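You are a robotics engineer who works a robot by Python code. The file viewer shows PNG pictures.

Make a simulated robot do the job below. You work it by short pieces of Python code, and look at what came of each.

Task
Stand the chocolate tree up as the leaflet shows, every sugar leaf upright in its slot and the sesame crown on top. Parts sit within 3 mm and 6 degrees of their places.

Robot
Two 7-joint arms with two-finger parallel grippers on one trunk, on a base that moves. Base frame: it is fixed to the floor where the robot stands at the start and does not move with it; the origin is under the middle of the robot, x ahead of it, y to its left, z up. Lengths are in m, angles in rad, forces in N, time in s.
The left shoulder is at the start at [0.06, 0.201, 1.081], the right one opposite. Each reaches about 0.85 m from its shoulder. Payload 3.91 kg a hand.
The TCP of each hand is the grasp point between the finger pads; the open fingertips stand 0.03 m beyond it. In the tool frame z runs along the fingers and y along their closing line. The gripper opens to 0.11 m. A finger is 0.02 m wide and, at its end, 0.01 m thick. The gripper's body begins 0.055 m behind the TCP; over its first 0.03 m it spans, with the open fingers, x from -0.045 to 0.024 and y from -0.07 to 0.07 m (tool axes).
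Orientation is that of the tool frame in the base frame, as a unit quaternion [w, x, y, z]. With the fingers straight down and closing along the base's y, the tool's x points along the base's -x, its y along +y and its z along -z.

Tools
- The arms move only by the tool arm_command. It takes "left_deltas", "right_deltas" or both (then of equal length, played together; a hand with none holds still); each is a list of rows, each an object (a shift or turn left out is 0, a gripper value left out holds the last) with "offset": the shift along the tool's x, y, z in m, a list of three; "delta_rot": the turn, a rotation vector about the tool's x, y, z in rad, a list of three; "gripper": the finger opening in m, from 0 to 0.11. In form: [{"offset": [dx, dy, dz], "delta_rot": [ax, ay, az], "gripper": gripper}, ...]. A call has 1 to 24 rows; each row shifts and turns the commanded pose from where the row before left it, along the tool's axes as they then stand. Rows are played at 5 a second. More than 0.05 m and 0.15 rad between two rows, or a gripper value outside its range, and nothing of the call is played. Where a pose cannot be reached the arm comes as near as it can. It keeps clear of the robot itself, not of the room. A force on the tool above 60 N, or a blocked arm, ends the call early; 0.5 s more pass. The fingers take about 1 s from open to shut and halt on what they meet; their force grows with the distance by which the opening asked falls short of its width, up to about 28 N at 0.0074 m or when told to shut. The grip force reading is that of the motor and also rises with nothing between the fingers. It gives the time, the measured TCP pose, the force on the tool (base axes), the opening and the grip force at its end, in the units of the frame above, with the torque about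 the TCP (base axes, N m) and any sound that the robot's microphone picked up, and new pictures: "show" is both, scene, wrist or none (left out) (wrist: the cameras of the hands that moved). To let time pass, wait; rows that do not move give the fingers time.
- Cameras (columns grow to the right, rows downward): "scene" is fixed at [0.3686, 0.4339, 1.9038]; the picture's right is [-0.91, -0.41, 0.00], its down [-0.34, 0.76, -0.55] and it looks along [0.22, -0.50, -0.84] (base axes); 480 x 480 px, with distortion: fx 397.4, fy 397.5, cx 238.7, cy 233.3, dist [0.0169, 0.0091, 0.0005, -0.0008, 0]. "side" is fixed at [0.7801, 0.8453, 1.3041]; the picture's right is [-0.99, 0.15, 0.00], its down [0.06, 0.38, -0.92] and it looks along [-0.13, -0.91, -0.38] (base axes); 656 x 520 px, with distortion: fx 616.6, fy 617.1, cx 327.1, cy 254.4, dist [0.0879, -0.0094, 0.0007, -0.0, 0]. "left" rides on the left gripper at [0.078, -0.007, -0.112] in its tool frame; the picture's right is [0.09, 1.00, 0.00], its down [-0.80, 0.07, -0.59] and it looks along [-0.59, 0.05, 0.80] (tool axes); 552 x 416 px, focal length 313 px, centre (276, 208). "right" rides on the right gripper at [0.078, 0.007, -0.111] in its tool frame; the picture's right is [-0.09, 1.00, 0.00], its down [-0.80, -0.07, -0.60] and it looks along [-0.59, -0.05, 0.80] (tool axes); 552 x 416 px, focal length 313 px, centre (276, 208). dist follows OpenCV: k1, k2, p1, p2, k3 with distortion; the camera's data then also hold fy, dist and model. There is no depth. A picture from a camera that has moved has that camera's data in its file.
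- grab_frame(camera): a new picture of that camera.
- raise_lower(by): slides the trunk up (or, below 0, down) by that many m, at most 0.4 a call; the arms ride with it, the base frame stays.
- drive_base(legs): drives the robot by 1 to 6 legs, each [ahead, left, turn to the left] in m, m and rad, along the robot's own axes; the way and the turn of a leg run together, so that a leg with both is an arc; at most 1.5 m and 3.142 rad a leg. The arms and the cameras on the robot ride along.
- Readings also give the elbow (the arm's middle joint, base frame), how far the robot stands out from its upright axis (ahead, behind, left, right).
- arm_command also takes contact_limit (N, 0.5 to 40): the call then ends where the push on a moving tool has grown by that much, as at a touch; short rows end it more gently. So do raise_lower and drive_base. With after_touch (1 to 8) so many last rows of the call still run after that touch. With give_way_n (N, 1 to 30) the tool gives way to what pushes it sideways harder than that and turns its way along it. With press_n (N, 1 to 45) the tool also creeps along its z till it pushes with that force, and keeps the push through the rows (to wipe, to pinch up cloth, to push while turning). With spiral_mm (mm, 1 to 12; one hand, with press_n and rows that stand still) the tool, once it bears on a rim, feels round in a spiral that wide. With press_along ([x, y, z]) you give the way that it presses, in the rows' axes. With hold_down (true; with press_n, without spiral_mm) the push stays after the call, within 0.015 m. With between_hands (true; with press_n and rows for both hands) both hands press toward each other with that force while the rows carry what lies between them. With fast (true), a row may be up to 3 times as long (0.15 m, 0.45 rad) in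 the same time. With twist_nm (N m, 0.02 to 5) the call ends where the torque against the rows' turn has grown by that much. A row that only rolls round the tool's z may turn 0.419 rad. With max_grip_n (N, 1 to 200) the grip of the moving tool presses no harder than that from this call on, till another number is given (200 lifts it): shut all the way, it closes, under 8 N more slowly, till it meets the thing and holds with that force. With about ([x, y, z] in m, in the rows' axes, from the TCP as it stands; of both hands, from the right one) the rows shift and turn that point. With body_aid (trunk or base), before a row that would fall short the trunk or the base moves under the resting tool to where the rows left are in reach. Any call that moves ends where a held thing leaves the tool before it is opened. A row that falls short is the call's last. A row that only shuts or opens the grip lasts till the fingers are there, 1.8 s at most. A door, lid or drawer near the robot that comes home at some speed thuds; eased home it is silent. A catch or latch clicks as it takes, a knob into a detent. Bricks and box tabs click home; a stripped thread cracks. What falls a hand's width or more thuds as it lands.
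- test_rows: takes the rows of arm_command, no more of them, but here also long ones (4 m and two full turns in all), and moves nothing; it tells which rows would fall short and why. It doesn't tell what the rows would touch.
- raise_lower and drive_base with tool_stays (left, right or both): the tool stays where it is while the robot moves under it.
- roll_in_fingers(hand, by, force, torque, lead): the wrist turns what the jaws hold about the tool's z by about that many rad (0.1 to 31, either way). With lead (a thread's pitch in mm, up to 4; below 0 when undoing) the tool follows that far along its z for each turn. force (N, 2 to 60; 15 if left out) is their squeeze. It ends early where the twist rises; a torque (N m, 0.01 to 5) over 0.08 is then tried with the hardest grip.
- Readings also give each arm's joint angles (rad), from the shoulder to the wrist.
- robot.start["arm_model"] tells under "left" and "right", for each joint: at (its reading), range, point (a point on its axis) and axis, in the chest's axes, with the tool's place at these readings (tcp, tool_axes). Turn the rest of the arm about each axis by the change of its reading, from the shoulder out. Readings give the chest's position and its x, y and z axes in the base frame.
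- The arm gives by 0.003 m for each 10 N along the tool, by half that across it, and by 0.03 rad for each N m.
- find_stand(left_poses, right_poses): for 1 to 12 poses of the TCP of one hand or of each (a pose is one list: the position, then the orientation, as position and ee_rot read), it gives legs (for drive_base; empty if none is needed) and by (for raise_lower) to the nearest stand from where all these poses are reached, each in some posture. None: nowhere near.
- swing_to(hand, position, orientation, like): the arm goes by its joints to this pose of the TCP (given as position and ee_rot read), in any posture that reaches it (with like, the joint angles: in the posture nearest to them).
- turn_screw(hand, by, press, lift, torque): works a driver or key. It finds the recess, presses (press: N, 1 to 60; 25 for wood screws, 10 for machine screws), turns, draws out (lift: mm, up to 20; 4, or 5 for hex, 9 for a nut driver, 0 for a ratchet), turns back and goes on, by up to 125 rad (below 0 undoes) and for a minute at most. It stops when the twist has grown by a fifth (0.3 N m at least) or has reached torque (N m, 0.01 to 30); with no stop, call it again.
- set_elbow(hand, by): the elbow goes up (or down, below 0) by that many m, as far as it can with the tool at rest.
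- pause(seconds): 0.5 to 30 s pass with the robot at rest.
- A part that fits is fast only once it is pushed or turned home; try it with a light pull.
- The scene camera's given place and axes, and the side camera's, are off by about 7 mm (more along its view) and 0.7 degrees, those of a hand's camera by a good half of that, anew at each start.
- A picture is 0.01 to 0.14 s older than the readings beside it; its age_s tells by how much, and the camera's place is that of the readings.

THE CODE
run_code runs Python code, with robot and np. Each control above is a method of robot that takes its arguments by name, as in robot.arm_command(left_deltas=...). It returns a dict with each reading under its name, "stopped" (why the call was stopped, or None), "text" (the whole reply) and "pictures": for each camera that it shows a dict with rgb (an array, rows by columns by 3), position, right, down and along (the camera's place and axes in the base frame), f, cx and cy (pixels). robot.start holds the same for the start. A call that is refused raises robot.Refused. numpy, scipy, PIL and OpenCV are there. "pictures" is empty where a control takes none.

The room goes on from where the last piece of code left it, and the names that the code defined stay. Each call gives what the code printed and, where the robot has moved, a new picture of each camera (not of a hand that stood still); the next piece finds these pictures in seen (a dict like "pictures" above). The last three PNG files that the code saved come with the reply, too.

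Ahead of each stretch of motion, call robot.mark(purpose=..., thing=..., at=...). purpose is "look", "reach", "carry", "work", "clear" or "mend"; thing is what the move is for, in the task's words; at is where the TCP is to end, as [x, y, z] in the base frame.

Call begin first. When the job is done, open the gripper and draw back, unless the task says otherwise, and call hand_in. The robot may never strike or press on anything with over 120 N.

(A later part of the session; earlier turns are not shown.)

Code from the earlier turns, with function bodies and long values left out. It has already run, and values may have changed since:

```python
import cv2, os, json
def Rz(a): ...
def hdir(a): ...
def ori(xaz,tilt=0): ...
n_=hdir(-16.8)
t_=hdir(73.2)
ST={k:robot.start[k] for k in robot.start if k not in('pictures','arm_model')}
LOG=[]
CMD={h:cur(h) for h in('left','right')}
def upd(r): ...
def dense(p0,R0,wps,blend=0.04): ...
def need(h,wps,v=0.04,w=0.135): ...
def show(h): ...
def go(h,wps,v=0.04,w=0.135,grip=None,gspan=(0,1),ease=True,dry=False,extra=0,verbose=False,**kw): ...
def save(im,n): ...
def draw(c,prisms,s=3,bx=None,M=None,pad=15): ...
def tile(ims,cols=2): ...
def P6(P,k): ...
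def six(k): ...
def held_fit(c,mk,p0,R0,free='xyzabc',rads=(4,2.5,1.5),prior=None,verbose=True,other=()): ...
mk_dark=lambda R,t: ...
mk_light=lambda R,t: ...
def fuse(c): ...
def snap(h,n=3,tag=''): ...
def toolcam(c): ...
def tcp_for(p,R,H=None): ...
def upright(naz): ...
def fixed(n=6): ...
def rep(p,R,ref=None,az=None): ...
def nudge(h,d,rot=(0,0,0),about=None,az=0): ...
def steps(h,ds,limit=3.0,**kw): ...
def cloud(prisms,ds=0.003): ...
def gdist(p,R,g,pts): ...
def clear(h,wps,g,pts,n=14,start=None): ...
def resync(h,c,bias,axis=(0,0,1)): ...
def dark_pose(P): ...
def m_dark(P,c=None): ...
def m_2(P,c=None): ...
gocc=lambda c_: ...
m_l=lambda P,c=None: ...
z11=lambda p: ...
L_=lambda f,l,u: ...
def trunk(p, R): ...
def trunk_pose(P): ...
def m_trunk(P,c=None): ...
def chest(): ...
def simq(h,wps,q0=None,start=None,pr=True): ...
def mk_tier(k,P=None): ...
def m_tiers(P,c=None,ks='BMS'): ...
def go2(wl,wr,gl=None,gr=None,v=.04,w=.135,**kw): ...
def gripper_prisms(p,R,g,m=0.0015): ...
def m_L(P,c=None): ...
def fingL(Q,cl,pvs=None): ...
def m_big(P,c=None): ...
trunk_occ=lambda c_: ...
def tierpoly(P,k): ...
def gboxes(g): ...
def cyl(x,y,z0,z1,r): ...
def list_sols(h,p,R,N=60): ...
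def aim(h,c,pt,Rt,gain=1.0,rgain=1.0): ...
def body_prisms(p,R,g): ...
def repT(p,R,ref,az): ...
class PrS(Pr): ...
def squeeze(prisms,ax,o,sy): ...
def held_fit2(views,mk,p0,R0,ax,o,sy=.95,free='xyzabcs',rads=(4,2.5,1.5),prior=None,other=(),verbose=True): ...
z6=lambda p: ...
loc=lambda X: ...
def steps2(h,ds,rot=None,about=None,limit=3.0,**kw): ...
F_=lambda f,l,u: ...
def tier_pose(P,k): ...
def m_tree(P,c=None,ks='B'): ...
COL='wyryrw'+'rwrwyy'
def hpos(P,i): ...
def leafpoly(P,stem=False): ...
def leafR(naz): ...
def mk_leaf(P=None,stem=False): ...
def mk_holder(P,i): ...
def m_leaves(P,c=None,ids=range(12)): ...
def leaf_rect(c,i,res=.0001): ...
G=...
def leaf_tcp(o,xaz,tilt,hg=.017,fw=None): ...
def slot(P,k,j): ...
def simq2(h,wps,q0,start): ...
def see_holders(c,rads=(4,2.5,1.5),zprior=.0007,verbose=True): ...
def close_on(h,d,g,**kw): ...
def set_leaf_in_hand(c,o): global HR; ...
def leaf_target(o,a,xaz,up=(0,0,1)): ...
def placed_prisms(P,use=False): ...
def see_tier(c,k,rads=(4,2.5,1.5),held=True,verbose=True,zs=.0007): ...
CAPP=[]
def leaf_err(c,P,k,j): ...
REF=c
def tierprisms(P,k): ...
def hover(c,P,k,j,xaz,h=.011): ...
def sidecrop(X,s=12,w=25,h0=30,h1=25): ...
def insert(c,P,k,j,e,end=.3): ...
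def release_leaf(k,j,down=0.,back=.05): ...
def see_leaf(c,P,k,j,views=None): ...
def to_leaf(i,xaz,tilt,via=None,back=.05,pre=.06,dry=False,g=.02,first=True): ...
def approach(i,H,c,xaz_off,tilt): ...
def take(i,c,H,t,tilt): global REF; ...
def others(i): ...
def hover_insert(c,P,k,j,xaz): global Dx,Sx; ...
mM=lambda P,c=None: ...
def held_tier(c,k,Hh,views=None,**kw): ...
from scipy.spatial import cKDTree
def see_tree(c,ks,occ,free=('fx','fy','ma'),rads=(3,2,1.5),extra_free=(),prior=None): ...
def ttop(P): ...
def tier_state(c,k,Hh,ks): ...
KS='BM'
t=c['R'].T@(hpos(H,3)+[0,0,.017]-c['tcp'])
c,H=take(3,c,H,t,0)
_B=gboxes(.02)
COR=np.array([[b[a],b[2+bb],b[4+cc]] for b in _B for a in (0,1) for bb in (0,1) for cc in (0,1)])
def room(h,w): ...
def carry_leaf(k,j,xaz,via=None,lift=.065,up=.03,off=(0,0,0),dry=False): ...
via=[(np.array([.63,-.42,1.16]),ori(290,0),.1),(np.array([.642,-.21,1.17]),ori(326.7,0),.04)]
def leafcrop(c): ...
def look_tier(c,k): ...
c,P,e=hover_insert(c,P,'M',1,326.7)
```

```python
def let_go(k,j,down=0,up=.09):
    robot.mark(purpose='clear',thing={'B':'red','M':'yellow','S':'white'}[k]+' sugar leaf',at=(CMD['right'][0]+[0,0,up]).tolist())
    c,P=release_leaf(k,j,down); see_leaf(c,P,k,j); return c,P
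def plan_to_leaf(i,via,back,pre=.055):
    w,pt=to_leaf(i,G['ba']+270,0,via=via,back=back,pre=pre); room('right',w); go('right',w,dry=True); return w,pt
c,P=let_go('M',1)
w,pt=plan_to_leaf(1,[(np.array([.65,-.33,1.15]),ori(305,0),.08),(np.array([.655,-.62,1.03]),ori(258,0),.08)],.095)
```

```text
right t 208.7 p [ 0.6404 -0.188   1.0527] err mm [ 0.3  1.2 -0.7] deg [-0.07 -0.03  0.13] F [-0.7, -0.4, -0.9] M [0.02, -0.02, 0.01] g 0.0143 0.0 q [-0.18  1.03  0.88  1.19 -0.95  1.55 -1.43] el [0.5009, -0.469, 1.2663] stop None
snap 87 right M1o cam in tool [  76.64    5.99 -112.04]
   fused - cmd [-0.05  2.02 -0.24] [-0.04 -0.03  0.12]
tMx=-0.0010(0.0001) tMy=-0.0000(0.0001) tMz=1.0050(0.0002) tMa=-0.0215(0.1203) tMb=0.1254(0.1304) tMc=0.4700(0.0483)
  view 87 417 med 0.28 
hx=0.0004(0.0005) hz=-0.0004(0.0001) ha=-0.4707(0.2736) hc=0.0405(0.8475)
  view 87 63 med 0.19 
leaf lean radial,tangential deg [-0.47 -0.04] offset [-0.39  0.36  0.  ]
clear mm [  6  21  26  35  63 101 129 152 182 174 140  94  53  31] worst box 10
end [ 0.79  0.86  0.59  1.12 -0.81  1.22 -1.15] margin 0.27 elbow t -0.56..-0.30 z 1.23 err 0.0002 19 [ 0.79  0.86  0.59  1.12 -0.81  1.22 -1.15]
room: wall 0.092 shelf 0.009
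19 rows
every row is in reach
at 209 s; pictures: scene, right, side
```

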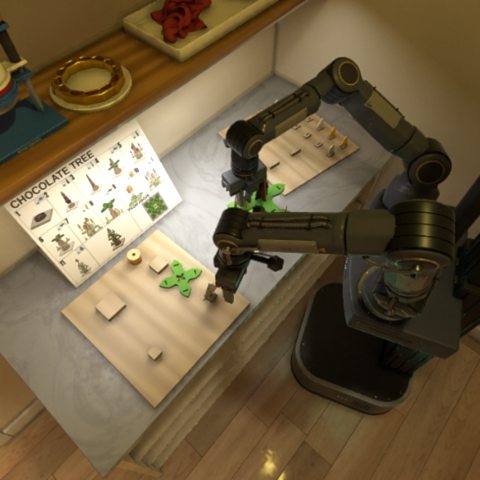

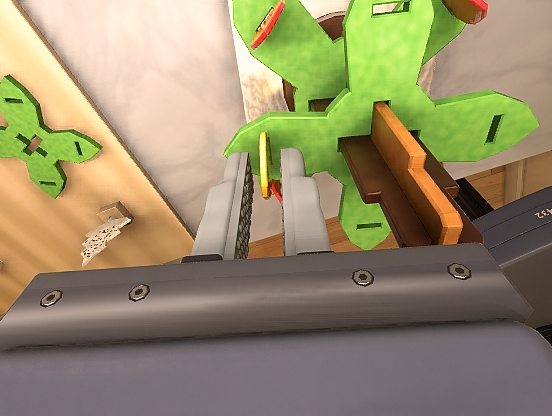

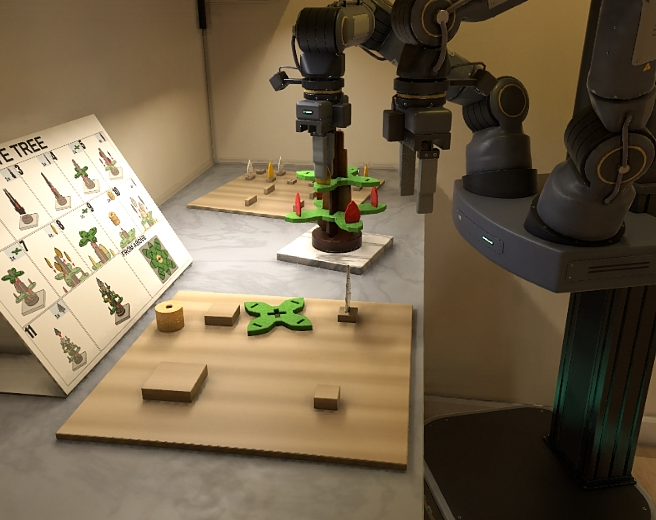

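```python
w,pt=plan_to_leaf(1,[(np.array([.645,-.32,1.15]),ori(305,0),.08),(np.array([.645,-.58,1.0]),ori(260,0),.08)],.095)
def room_ok(h,w):
    W=np.concatenate([p+COR@R.T for p,R,_ in dense(*CMD[h],w)[::3]])
    return np.hypot(np.maximum(.875-W@n_,0),np.maximum(1.30-W[:,2],0)).min()>.03 and (W@t_).min()>-.68
def run_to_leaf(i,w,pt):
    assert room_ok('right',w)
    robot.mark(purpose='reach',thing={'y':'yellow','w':'white'}[COL[i]]+' sugar leaf',at=pt.tolist())
    r=go('right',w,grip=.02,gspan=(.3,1))
    c=snap('right',4,f'h{i}pre'); H=see_holders(c); d=hpos(H,i)-hpos(G,i); print(np.round(d,4)); assert abs(d).max()<.004
    return c,H
c,H=run_to_leaf(1,w,pt)
```

```text
clear mm [  6  21  26  35  61  98 116 136 159 153 116  87  44  31] worst box 10
end [ 0.79  0.85  0.59  1.12 -0.81  1.22 -1.15] margin 0.27 elbow t -0.56..-0.30 z 1.23 err 0.0003 19 [ 0.79  0.85  0.59  1.12 -0.81  1.22 -1.15]
room: wall 0.092 shelf 0.037
19 rows
every row is in reach
right t 213.6 p [ 0.708  -0.7329  0.9764] err mm [3.5 0.5 0.2] deg [0.04 0.16 0.15] F [0.6, 0.0, 0.3] M [-0.01, 0.02, -0.02] g 0.0203 0.0 q [ 0.76  0.78  0.61  1.07 -0.77  1.34 -1.18] el [0.4012, -0.7048, 1.2519] stop None
snap 88 right h1pre cam in tool [  79.93    7.57 -110.22]
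   fused - cmd [ 2.75 -0.03 -0.28] [0.08 0.15 0.16]
dux=0.0009(0.0001) duy=0.0008(0.0001) dz=0.0003(0.0001) dan=-0.0199(0.0323)
  view 88 510 med 0.26 
[0.0011 0.0003 0.0003]
at 214 s; pictures: scene, right, side
```

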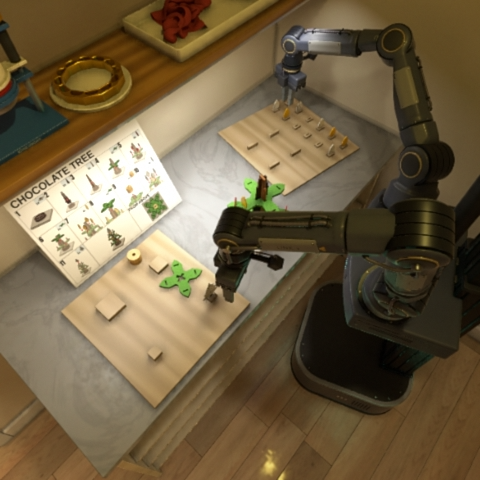

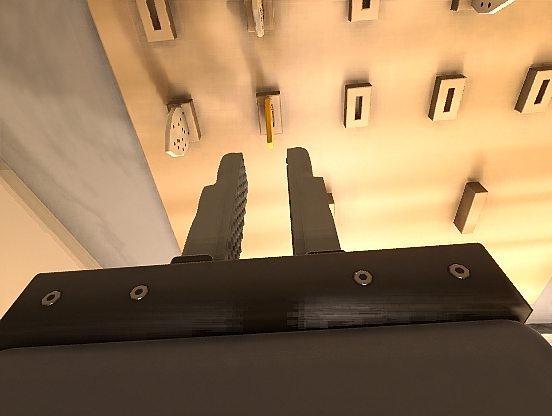

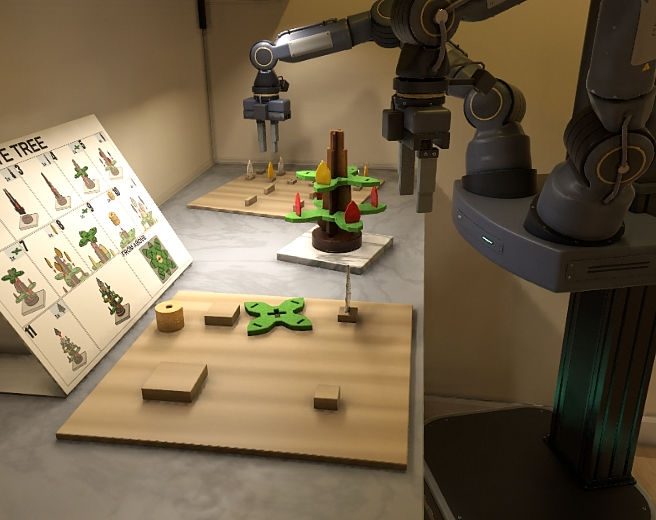

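```python
def get_leaf(i,c,H):
    c,H,t=approach(i,H,c,270,0)
    assert abs(t[1])<.003 and abs(t[0])<.004 and abs(t[2]-.03)<.004
    c,H=take(i,c,H,t,0); save(leafcrop(c),'a.png'); assert .0012<ST['right_grip_width']<.0035
    return c,H
c,H=get_leaf(1,c,H)
via=[(np.array([.66,-.58,1.0]),ori(240,0),.08),(np.array([.662,-.36,1.115]),ori(236.7,0),.05)]
carry_leaf('M',0,236.7,via,up=.04,off=hdir(260)*.008,dry=True)
```

```text
right t 214.8 p [ 0.7055 -0.7313  0.9228] err mm [2.6 1.8 1. ] deg [0.12 0.31 0.33] F [0.5, 0.6, -0.1] M [0.01, 0.0, 0.02] g 0.0203 0.0 q [ 0.79  0.85  0.61  1.13 -0.82  1.23 -1.14] el [0.4102, -0.713, 1.2329] stop None
snap 89 right h1at cam in tool [  77.94    8.3  -110.82]
   fused - cmd [1.9  2.29 0.79] [0.14 0.32 0.39]
dux=0.0006(0.0000) duy=0.0010(0.0001) dz=0.0011(0.0001) dan=0.0415(0.0245)
  view 89 651 med 0.28 
leaf mid in tool mm [ 1.34 -1.75 30.3 ]
right t 216.2 p [ 0.7058 -0.733   0.9223] err mm [2.  2.1 0.8] deg [ 0.04 -0.    0.33] F [0.7, -0.2, 0.2] M [0.04, -0.02, 0.01] g 0.0023 14.7 q [ 0.8   0.85  0.61  1.13 -0.83  1.22 -1.14] el [0.4074, -0.7142, 1.2368] stop None
mean F [-0.03, 0.06, -0.07]
snap 90 right h1g cam in tool [  79.01    8.29 -111.08]
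   fused - cmd [1.19 2.02 0.69] [ 0.03 -0.03  0.35]
dux=0.0008(0.0000) duy=0.0006(0.0001) dz=0.0006(0.0001) dan=-0.0358(0.0251)
  view 90 606 med 0.26 
leaf mid in tool mm [-0.04 -0.37 30.39]
held [-0.03  0.05 47.39]
clear mm [ 17  50  82  92 110 136 169 154 132 113  96  72  39  24] worst box 7
room: wall 0.09 shelf 0.026
end [-0.09  0.84  0.69  1.3  -0.77  1.45 -0.07] margin 0.47 elbow t -0.56..-0.36 z 1.23 err 0.0002 16
leaf clearance [ 25  35  42  49  57  66  71  81  95 113 129 158 177 155 136 117 100  84  76  67  59  52  47  45]
16 rows
every row is in reach
at 216 s; pictures: scene, right, side, a.png
```

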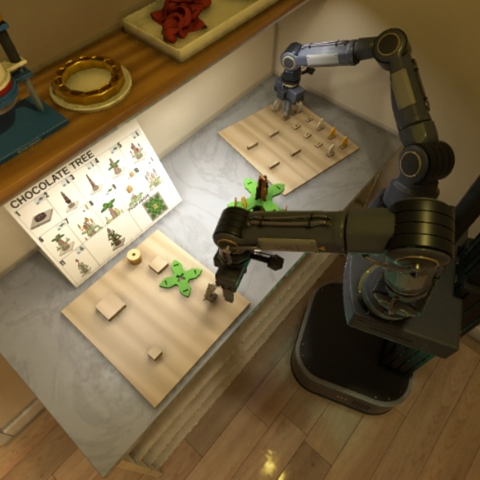

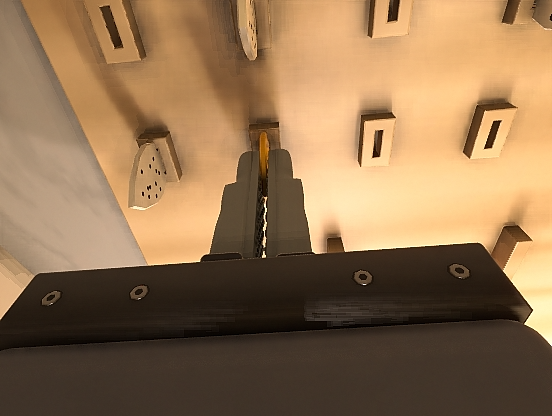

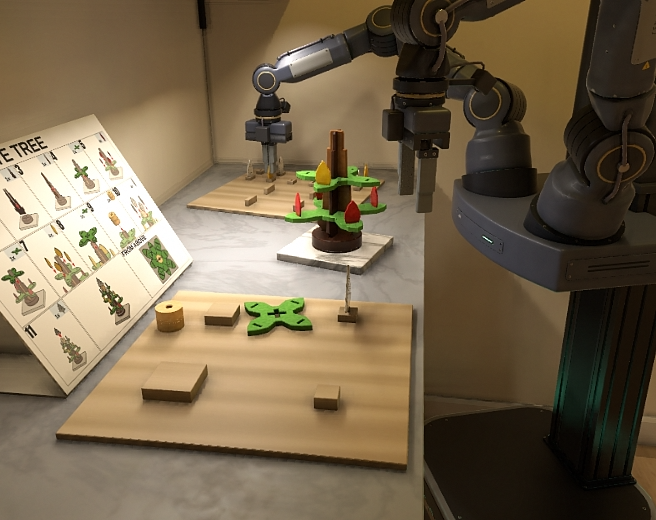

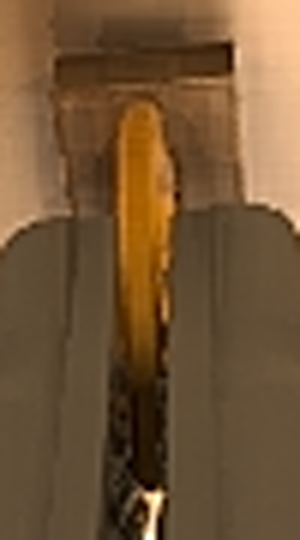

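```python
via=[(np.array([.645,-.57,.995]),ori(240,0),.08),(np.array([.658,-.36,1.115]),ori(236.7,0),.05)]
c=carry_leaf('M',0,236.7,via,up=.04,off=hdir(260)*.008); P=look_tier(c,'M')
```

```text
clear mm [ 17  50  82  90 103 127 158 148 129 110  95  71  39  24] worst box 7
room: wall 0.09 shelf 0.04
end [-0.08  0.84  0.69  1.3  -0.78  1.45 -0.07] margin 0.47 elbow t -0.56..-0.36 z 1.23 err 0.0002 16
leaf clearance [ 25  35  42  49  57  65  69  80  96 110 129 157 167 146 130 113  97  84  76  67  59  52  47  45]
right t 220.5 p [ 0.658  -0.276   1.1027] err mm [-0.2  3.4 -1.3] deg [-0.02 -0.23  0.39] F [0.3, 0.0, -0.6] M [0.0, -0.01, -0.04] g 0.0023 15.1 q [-0.11  0.79  0.71  1.23 -0.75  1.54 -0.1 ] el [0.4594, -0.52, 1.3177] stop None
snap 91 right M0a cam in tool [  77.98    6.21 -112.42]
   fused - cmd [-0.12  3.26 -0.83] [-0.08 -0.19  0.43]
tMx=0.0006(0.0001) tMy=0.0011(0.0001) tMz=1.0046(0.0003) tMa=-0.1640(0.2103) tMb=0.3576(0.1680) tMc=0.5647(0.0822)
  view 91 325 med 0.35
at 220 s; pictures: scene, right, side, a.png, b.png
```

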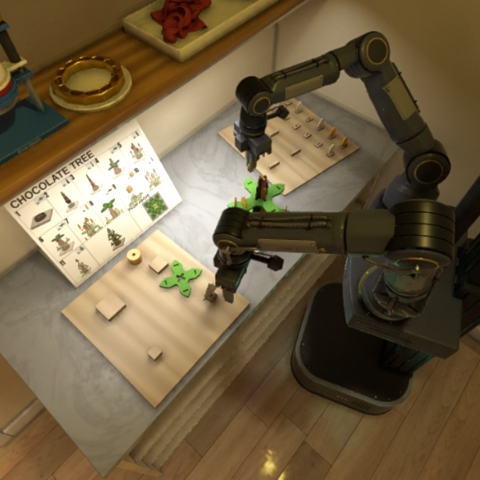

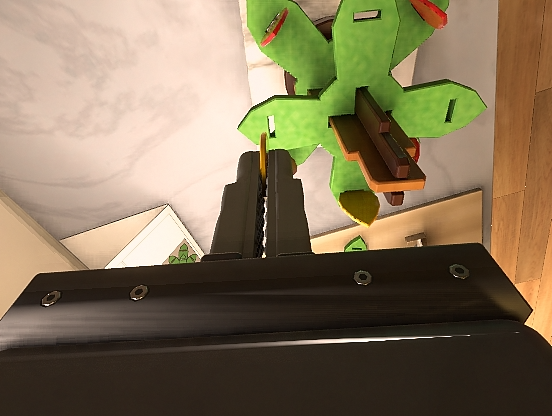

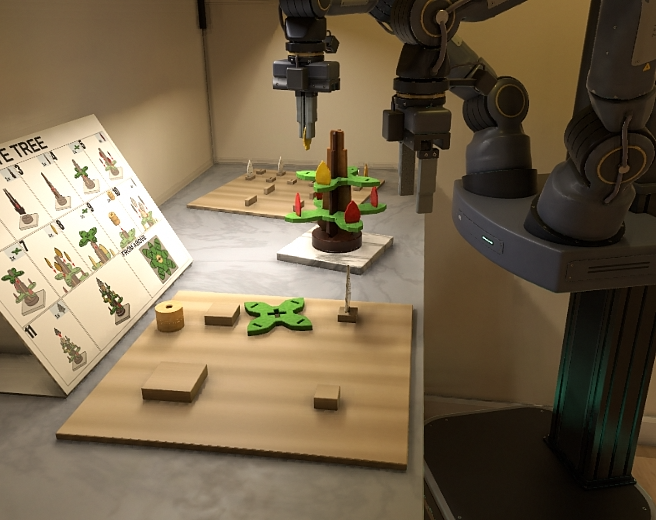

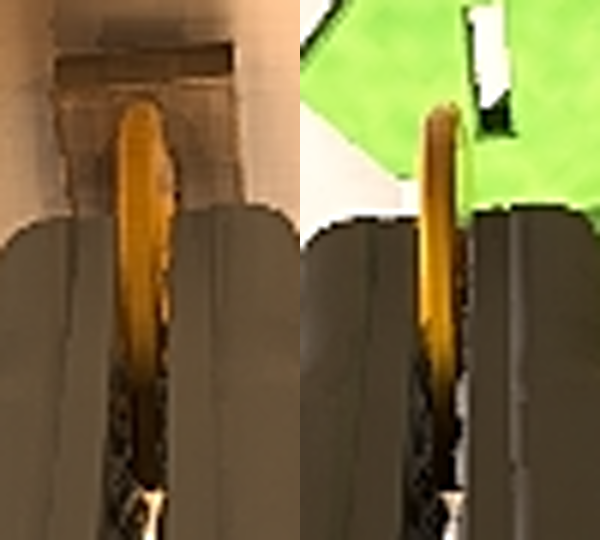

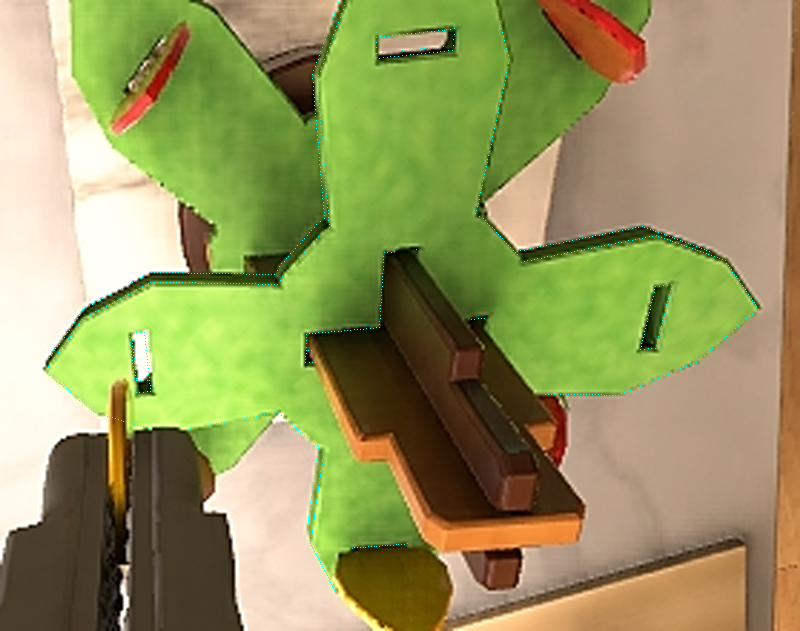

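```python
G['tMc']=.5; G['tMz']=1.005
c,P,e=hover_insert(c,P,'M',0,236.7)
```

```text
clear mm [28 25 23 21 18] worst box 0
right t 221.7 p [ 0.6612 -0.2711  1.0636] err mm [ 0.2  2.5 -0.4] deg [-0.1  -0.42  0.21] F [-0.3, -0.7, 0.3] M [-0.04, -0.02, 0.01] g 0.0023 14.9 q [-0.09  0.84  0.68  1.29 -0.77  1.45 -0.08] el [0.467, -0.5172, 1.3062] stop None
snap 92 right M0h cam in tool [  77.74    6.02 -110.12]
   fused - cmd [ 0.47  2.44 -0.99] [-0.11 -0.37  0.23]
tMx=-0.0000(0.0001) tMy=0.0012(0.0001) tMz=1.0050(0.0002) tMa=0.0573(0.1701) tMb=0.1714(0.1349) tMc=0.4842(0.0468)
  view 92 393 med 0.25 
leaf - slot: radial,tangential,up mm [ 1.67 -0.37 10.26] yaw -0.12 lean [-0.18 -0.07]
right t 223.6 p [ 0.6603 -0.2706  1.0532] err mm [ 0.5  1.8 -0.8] deg [-0.26 -0.38  0.21] F [0.5, 0.5, 0.0] M [0.01, 0.0, -0.01] g 0.0023 14.1 q [-0.09  0.84  0.67  1.31 -0.78  1.43 -0.07] el [0.4704, -0.5207, 1.3012] stop None
snap 93 right M0i cam in tool [  77.45    6.66 -111.62]
   fused - cmd [ 0.6   2.2  -0.57] [-0.2  -0.36  0.27]
tMx=0.0006(0.0001) tMy=0.0005(0.0001) tMz=1.0052(0.0002) tMa=0.0398(0.1408) tMb=0.0770(0.1155) tMc=0.4260(0.0413)
  view 93 437 med 0.24 
leaf - slot: radial,tangential,up mm [-0.33  0.58  0.44] yaw -0.02 lean [-0.21  0.  ]
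at 224 s; pictures: scene, right, side, a.png
```

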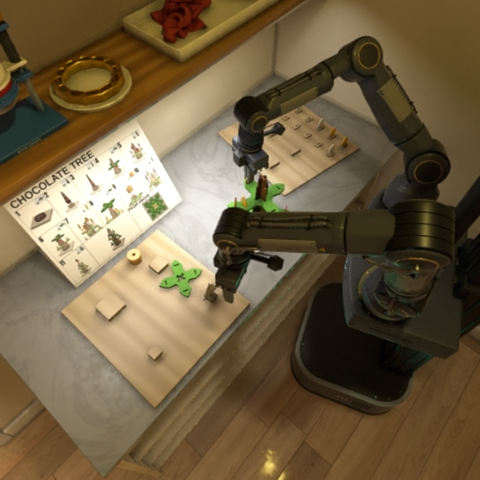

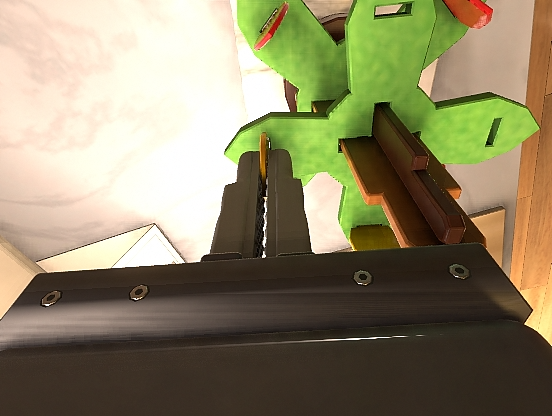

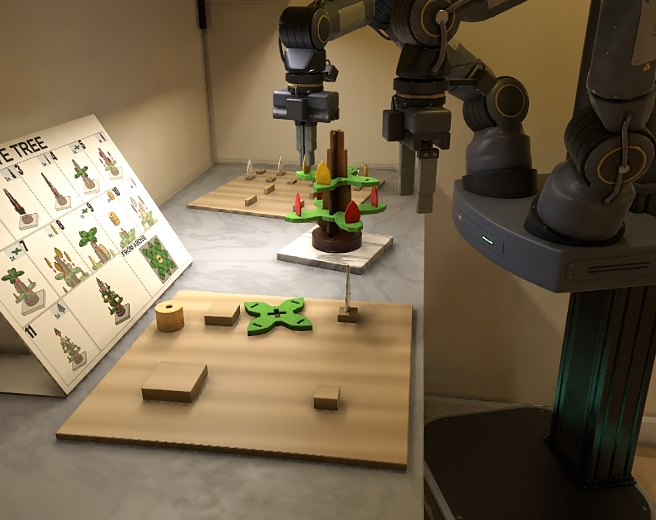

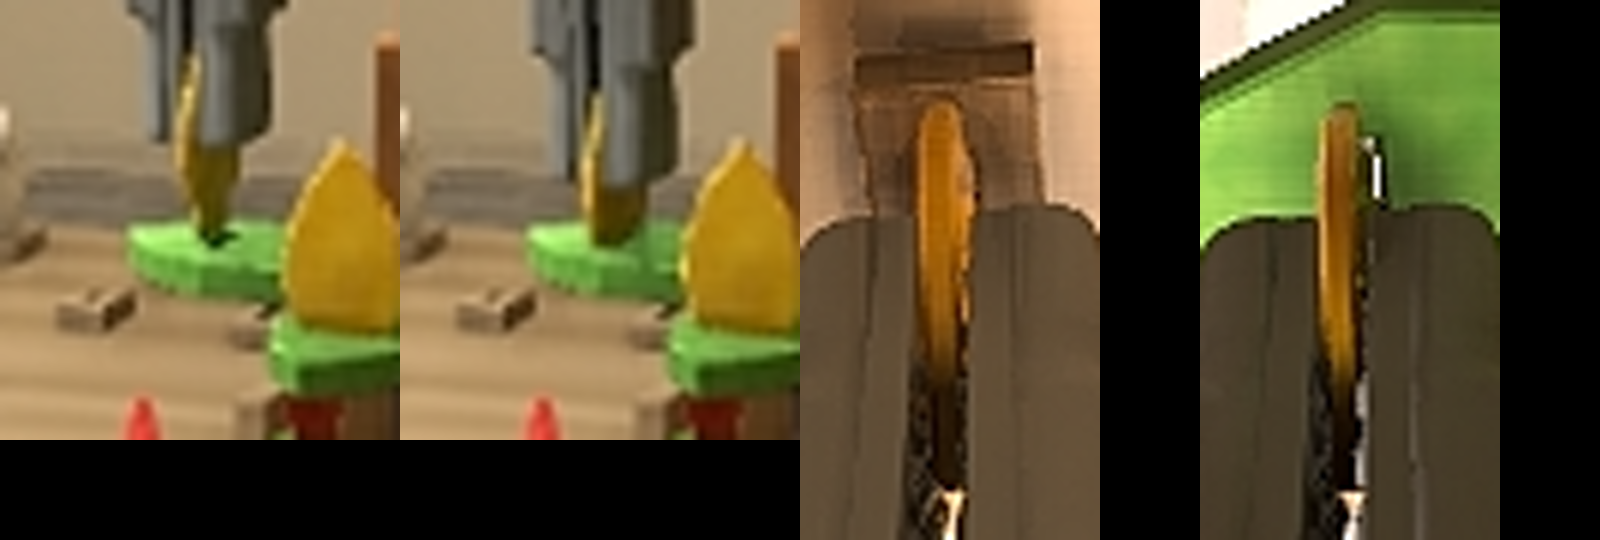

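```python
c,P=let_go('M',0,up=.06)
w,pt=plan_to_leaf(10,[(np.array([.62,-.42,1.10]),ori(238,0),.08)],.06)
```

```text
right t 224.4 p [ 0.6605 -0.2703  1.0534] err mm [ 0.7  2.1 -0.6] deg [-0.21 -0.22  0.21] F [0.6, 0.3, -0.2] M [0.01, 0.01, 0.0] g 0.0143 0.0 q [-0.09  0.85  0.67  1.3  -0.78  1.43 -0.07] el [0.4729, -0.5211, 1.3014] stop None
snap 94 right M0o cam in tool [  77.43    6.8  -111.64]
   fused - cmd [ 0.85  2.46 -0.36] [-0.19 -0.26  0.27]
tMx=0.0005(0.0001) tMy=0.0005(0.0001) tMz=1.0052(0.0002) tMa=0.0890(0.1457) tMb=0.1626(0.1200) tMc=0.4630(0.0449)
  view 94 412 med 0.29 
hx=0.0003(0.0005) hz=-0.0002(0.0002) ha=0.3307(0.3158) hc=-0.1107(0.8930)
  view 94 64 med 0.46 
leaf lean radial,tangential deg [0.33 0.11] offset [-0.23  0.26  0.  ]
clear mm [  8  17  39  63  93 110 134 160 144 111  82  65  51  31] worst box 7
end [ 1.07  0.38  0.51  1.91 -0.67  0.81 -1.17] margin 0.46 elbow t -0.57..-0.36 z 1.30 err 0.0002 15 [ 1.07  0.38  0.51  1.91 -0.67  0.81 -1.17]
room: wall 0.065 shelf 0.094
15 rows
every row is in reach
at 224 s; pictures: scene, right, side
```

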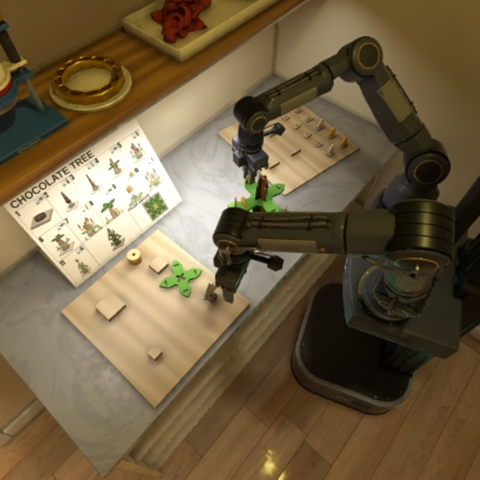

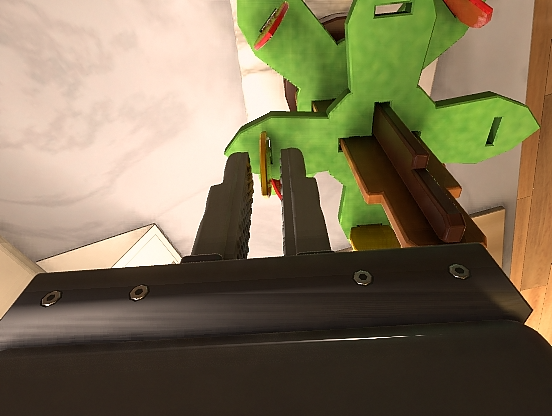

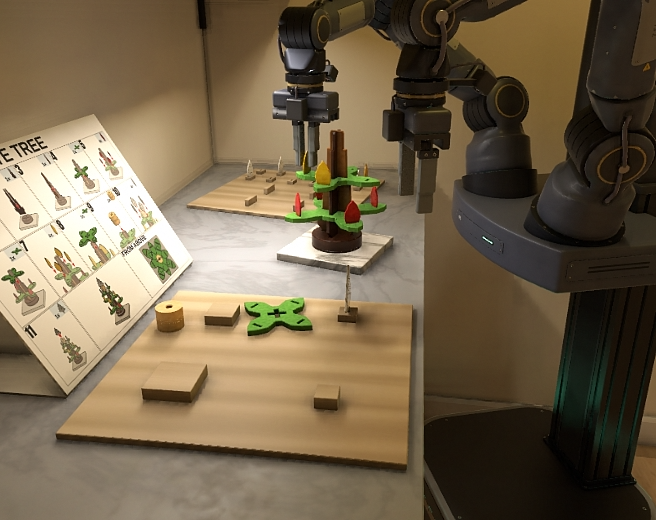

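```python
c,H=run_to_leaf(10,w,pt)
c,H=get_leaf(10,c,H)
via=[(np.array([.52,-.34,1.125]),ori(238,0),.08),(np.array([.548,-.225,1.125]),ori(236.7,0),.03)]
carry_leaf('M',2,236.7,via,up=.04,off=hdir(245)*.006,dry=True)
```

```text
right t 228.5 p [ 0.5184 -0.7027  0.9754] err mm [ 3.2  2.2 -0.8] deg [ 0.02 -0.26 -0.1 ] F [-1.4, -0.9, -0.4] M [-0.01, 0.02, -0.01] g 0.0201 0.0 q [ 1.1   0.26  0.59  1.87 -0.56  0.93 -1.24] el [0.2654, -0.6618, 1.3658] stop None
snap 95 right h10pre cam in tool [  78.1     6.64 -110.91]
   fused - cmd [ 2.98  2.19 -1.06] [ 0.   -0.17 -0.02]
dux=0.0018(0.0001) duy=0.0011(0.0001) dz=0.0008(0.0001) dan=-0.0132(0.0347)
  view 95 588 med 0.21 
[0.002  0.0001 0.0008]
right t 229.8 p [ 0.5157 -0.7063  0.9232] err mm [1.4 0.6 0.1] deg [0.03 0.24 0.24] F [-0.5, 0.3, -0.3] M [0.02, -0.01, 0.0] g 0.0201 0.1 q [ 1.07  0.38  0.52  1.9  -0.68  0.82 -1.17] el [0.2866, -0.6848, 1.3417] stop None
snap 96 right h10at cam in tool [  77.22    7.9  -110.21]
   fused - cmd [ 1.27  1.4  -0.28] [0.09 0.18 0.22]
dux=0.0005(0.0001) duy=0.0004(0.0001) dz=0.0016(0.0001) dan=-0.0499(0.0337)
  view 96 596 med 0.26 
leaf mid in tool mm [-0.98  0.04 29.99]
right t 231.1 p [ 0.5168 -0.7043  0.9224] err mm [ 2.1  1.8 -0.7] deg [0.03 0.24 0.24] F [0.6, -0.4, -0.4] M [0.01, 0.01, 0.05] g 0.0029 12.7 q [ 1.06  0.38  0.52  1.9  -0.68  0.82 -1.16] el [0.2915, -0.6832, 1.3454] stop None
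mean F [0.15, -0.11, 0.35]
snap 97 right h10g cam in tool [  79.16    6.64 -110.81]
   fused - cmd [ 1.92  1.14 -0.97] [-0.02  0.24  0.22]
dux=0.0013(0.0001) duy=0.0006(0.0001) dz=-0.0002(0.0001) dan=0.0798(0.0337)
  view 97 550 med 0.25 
leaf mid in tool mm [ 0.09 -0.43 31.06]
held [ 0.03  0.05 48.06]
clear mm [ 19  51  66  72  93 124 159 128 106  92  71  44  32  24] worst box 10
room: wall 0.064 shelf 0.127
end [-0.2   0.82  0.81  1.51 -0.78  1.41  0.25] margin 0.48 elbow t -0.57..-0.34 z 1.32 err 0.0002 17
leaf clearance [ 26  36  44  52  60  55  96 148 141 103  79  74  72  66  56  49  45  44  43  42  42  41  41  41]
17 rows
every row is in reach
at 231 s; pictures: scene, right, side, a.png
```

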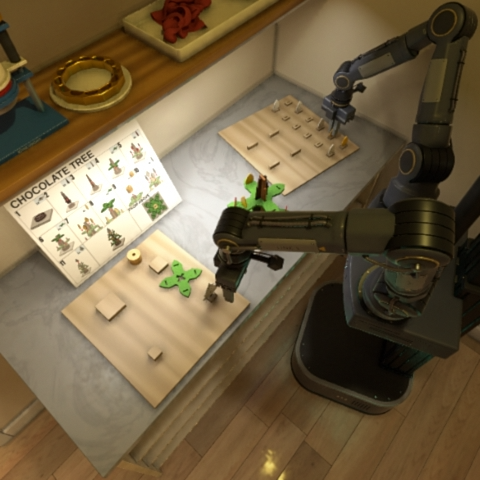

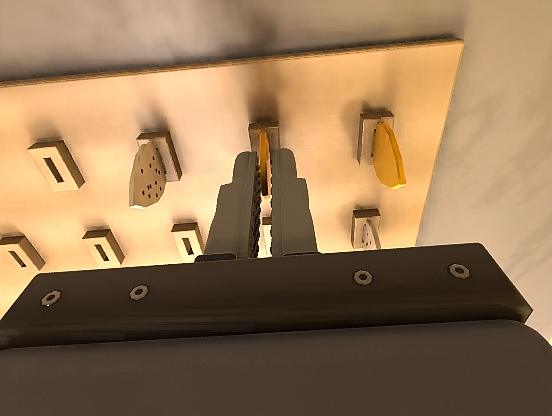

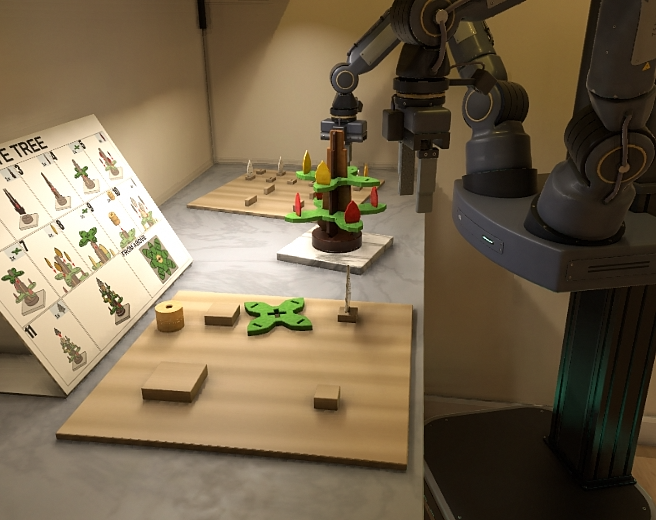

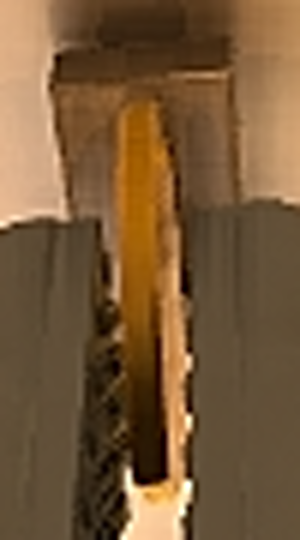

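```python
c=snap('right',4,'h10g2'); H=see_holders(c,rads=(3,2,1.5)); print(c['g'])
save(tile([leafcrop(LOG[90]),leafcrop(REF),leafcrop(c)],3),'a.png')
```

```text
snap 98 right h10g2 cam in tool [  79.16    6.64 -110.81]
   fused - cmd [ 1.92  1.14 -0.97] [-0.02  0.24  0.22]
dux=0.0013(0.0001) duy=0.0006(0.0001) dz=-0.0002(0.0001) dan=0.0882(0.0344)
  view 98 534 med 0.24 
0.0029
at 231 s; pictures: a.png
```

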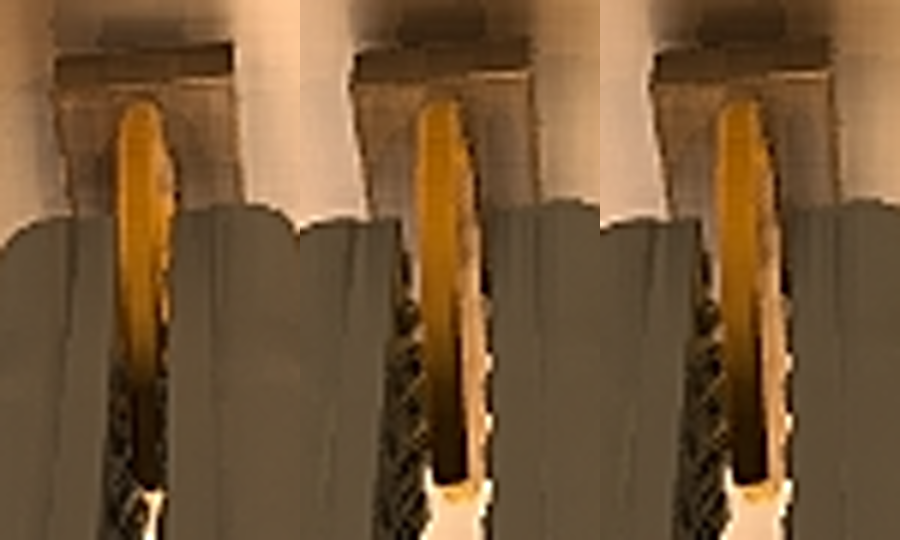

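```python
r=upd(robot.pause(seconds=.5)); show('right')
c=snap('right',4,'h10g3'); H=see_holders(c,rads=(3,2,1.5)); set_leaf_in_hand(c,hpos(H,10)); REF=c
save(tile([leafcrop(LOG[90]),leafcrop(c)],2),'a.png')
```

```text
right t 231.6 p [ 0.5172 -0.7046  0.9226] err mm [ 2.5  1.5 -0.5] deg [-0.07  0.18  0.14] F [0.2, 0.5, 0.0] M [0.03, 0.02, 0.01] g 0.0025 13.4 q [ 1.06  0.38  0.52  1.9  -0.68  0.82 -1.16] el [0.2915, -0.6832, 1.3454] stop None
snap 99 right h10g3 cam in tool [  77.79    7.34 -111.25]
   fused - cmd [ 2.33  1.64 -0.54] [-0.12  0.16  0.16]
dux=0.0010(0.0001) duy=0.0012(0.0001) dz=0.0001(0.0001) dan=0.0131(0.0340)
  view 99 534 med 0.28 
held [-0.12  0.05 48.22]
at 232 s; pictures: scene, side, a.png
```

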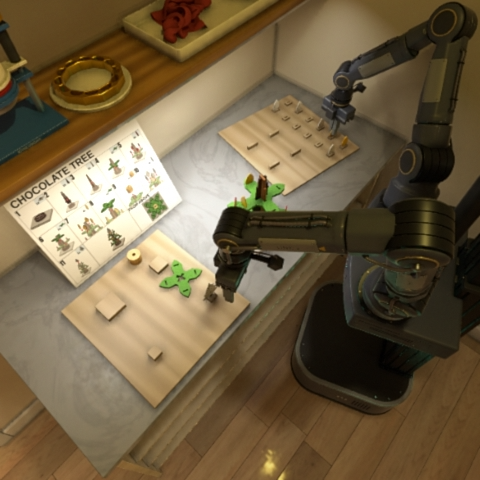

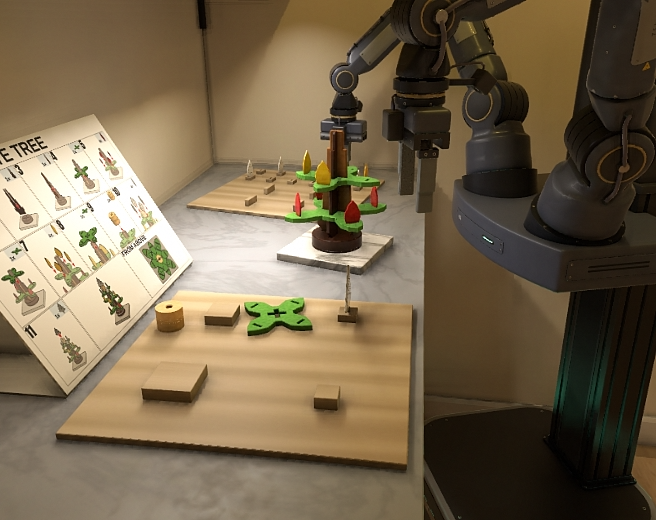

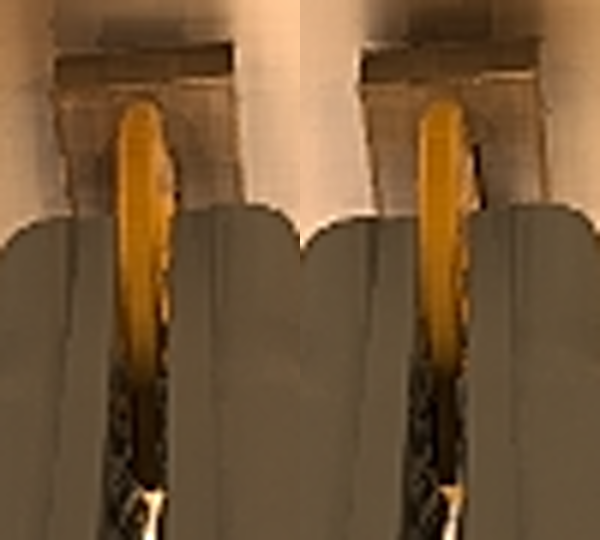

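```python
c=carry_leaf('M',2,236.7,via,up=.04,off=hdir(245)*.006); P=look_tier(c,'M')
```

```text
clear mm [ 19  51  66  72  93 124 159 128 106  92  71  44  32  24] worst box 10
room: wall 0.064 shelf 0.127
end [-0.2   0.82  0.81  1.51 -0.78  1.42  0.25] margin 0.48 elbow t -0.57..-0.34 z 1.32 err 0.0002 17
leaf clearance [ 26  36  44  52  60  55  95 148 141 103  79  74  72  66  56  49  45  44  43  42  42  41  41  41]
right t 236.0 p [ 0.556  -0.209   1.1067] err mm [0.3 1.8 1.8] deg [ 0.06  0.16 -0.  ] F [0.6, -0.4, -0.4] M [-0.03, 0.0, 0.01] g 0.0025 13.9 q [-0.21  0.76  0.84  1.45 -0.73  1.51  0.22] el [0.4453, -0.5024, 1.3307] stop None
snap 100 right M2a cam in tool [  78.21    6.36 -110.57]
   fused - cmd [0.45 1.68 1.49] [0.03 0.12 0.08]
tMx=0.0007(0.0001) tMy=0.0000(0.0001) tMz=1.0054(0.0003) tMa=-0.2670(0.1950) tMb=0.1067(0.1852) tMc=0.4682(0.0808)
  view 100 330 med 0.36
at 236 s; pictures: scene, right, side, a.png, b.png
```

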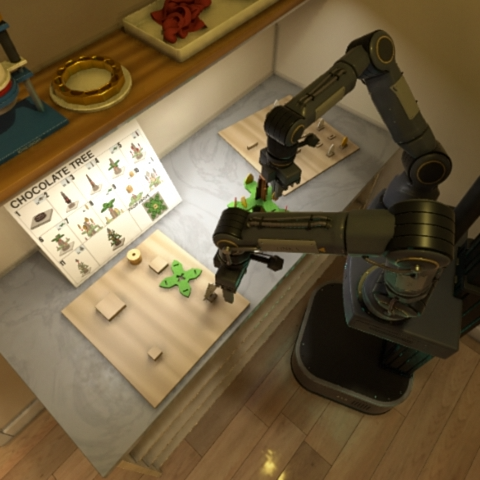

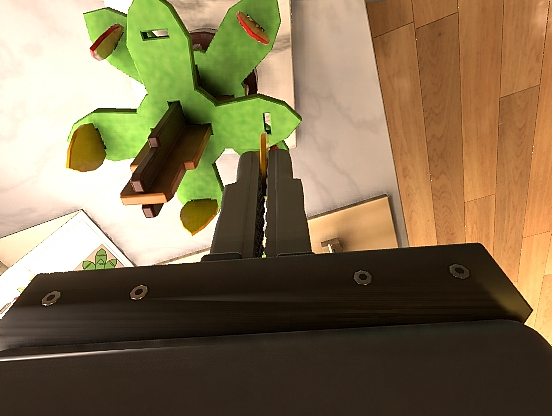

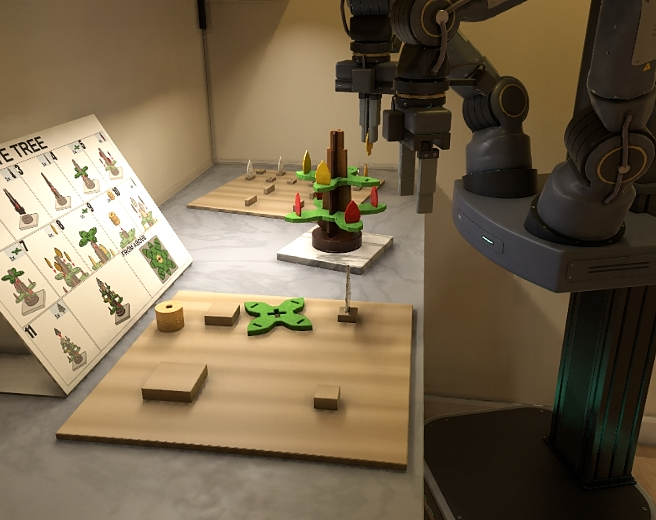

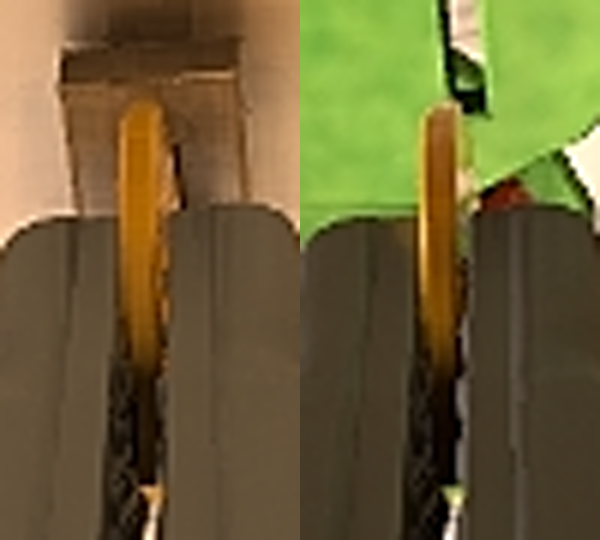

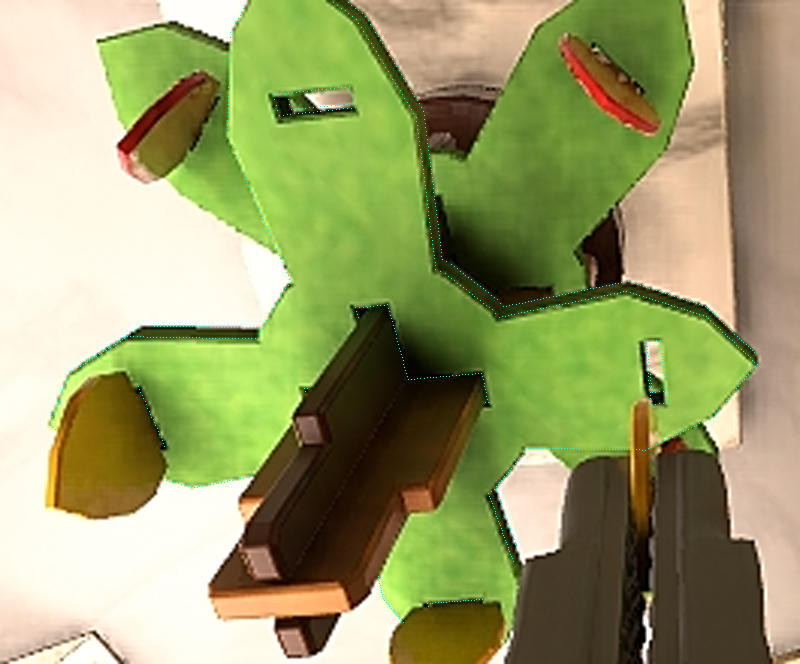

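```python
c,P,e=hover_insert(c,P,'M',2,236.7)
```

```text
clear mm [24 22 18 17 14] worst box 12
right t 237.2 p [ 0.5567 -0.2045  1.0632] err mm [-1.6  2.9 -0.5] deg [0.09 0.28 0.11] F [-0.9, 0.6, 0.4] M [0.0, -0.01, 0.0] g 0.0025 13.9 q [-0.2   0.81  0.79  1.52 -0.77  1.41  0.25] el [0.4587, -0.4993, 1.3201] stop None
snap 101 right M2h cam in tool [  78.46    6.2  -110.17]
   fused - cmd [-1.52  2.53 -1.1 ] [0.06 0.3  0.16]
tMx=-0.0007(0.0001) tMy=-0.0005(0.0001) tMz=1.0062(0.0002) tMa=-0.2777(0.1627) tMb=0.0965(0.1437) tMc=0.3835(0.0682)
  view 101 362 med 0.27 
leaf - slot: radial,tangential,up mm [0.82 0.03 7.57] yaw 0.17 lean [-0.17 -0.07]
NOT INSERTED
at 237 s; pictures: scene, right, side, a.png
```

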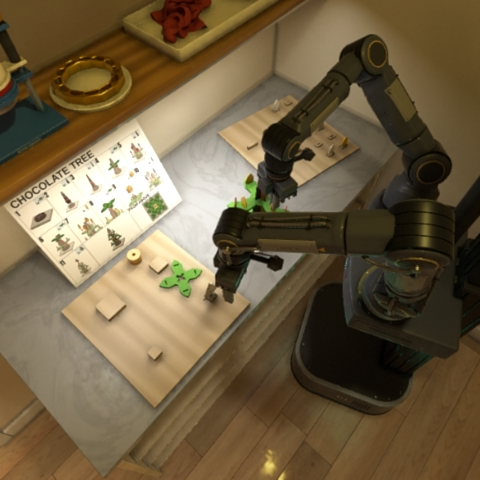

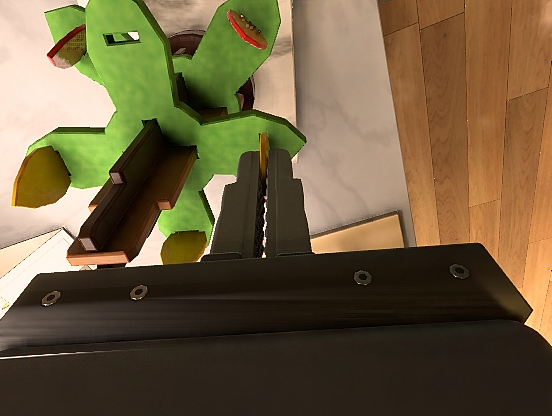

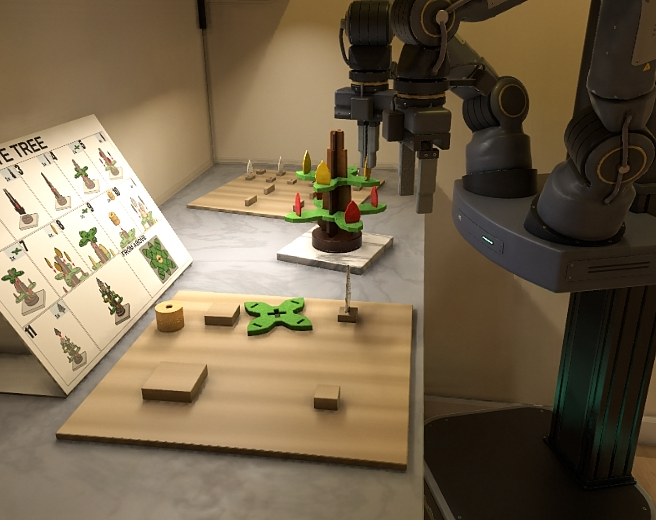

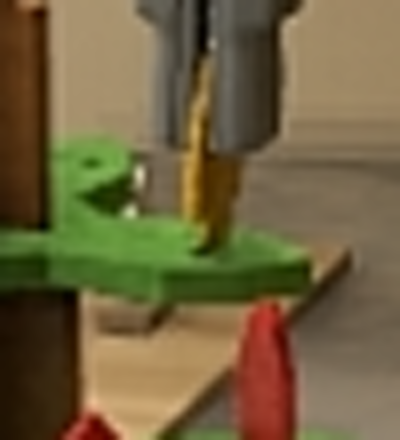

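```python
def insert(c,P,k,j,e,end=.3):
    o,a=slot(P,k,j); A=Rz(a); dz=e[2]-end; d0=.5 if e[2]>10 else 0.
    n=int(np.ceil((dz-2*d0)/1.6))
    ds=[A@[-e[0]/2,-e[1]/2,-d0]]*2+[[0,0,-(dz-2*d0)/n]]*n
    r=steps2('right',ds,limit=2.0)
    c=snap('right',4,f'{k}{j}i'); P=see_tier(c,k,rads=(3,2,1.5)); e=leaf_err(c,P,k,j)
    return r,c,P,e
hover.__defaults__=(.0125,)
r,c,P,e=insert(c,P,'M',2,e); Sx,Dx=fixed(); o,a=slot(P,'M',2)
save(tile([sidecrop(o,8),leafcrop(REF),leafcrop(c)],3),'a.png')
```

```text
right t 238.9 p [ 0.5582 -0.2048  1.0548] err mm [-0.8  3.  -1.7] deg [0.09 0.28 0.11] F [0.4, 0.0, 1.1] M [-0.04, -0.02, -0.03] g 0.0025 14.0 q [-0.2   0.82  0.79  1.53 -0.78  1.39  0.25] el [0.4591, -0.4957, 1.3173] stop None
snap 102 right M2i cam in tool [  78.5     6.07 -111.57]
   fused - cmd [-0.47  2.56 -1.48] [0.04 0.21 0.13]
tMx=-0.0004(0.0001) tMy=0.0008(0.0001) tMz=1.0061(0.0002) tMa=-0.1548(0.1576) tMb=0.1256(0.1364) tMc=0.9303(0.0636)
  view 102 349 med 0.2 
leaf - slot: radial,tangential,up mm [-0.58  0.04  0.04] yaw -0.41 lean [-0.09 -0.04]
at 239 s; pictures: scene, right, side, a.png
```

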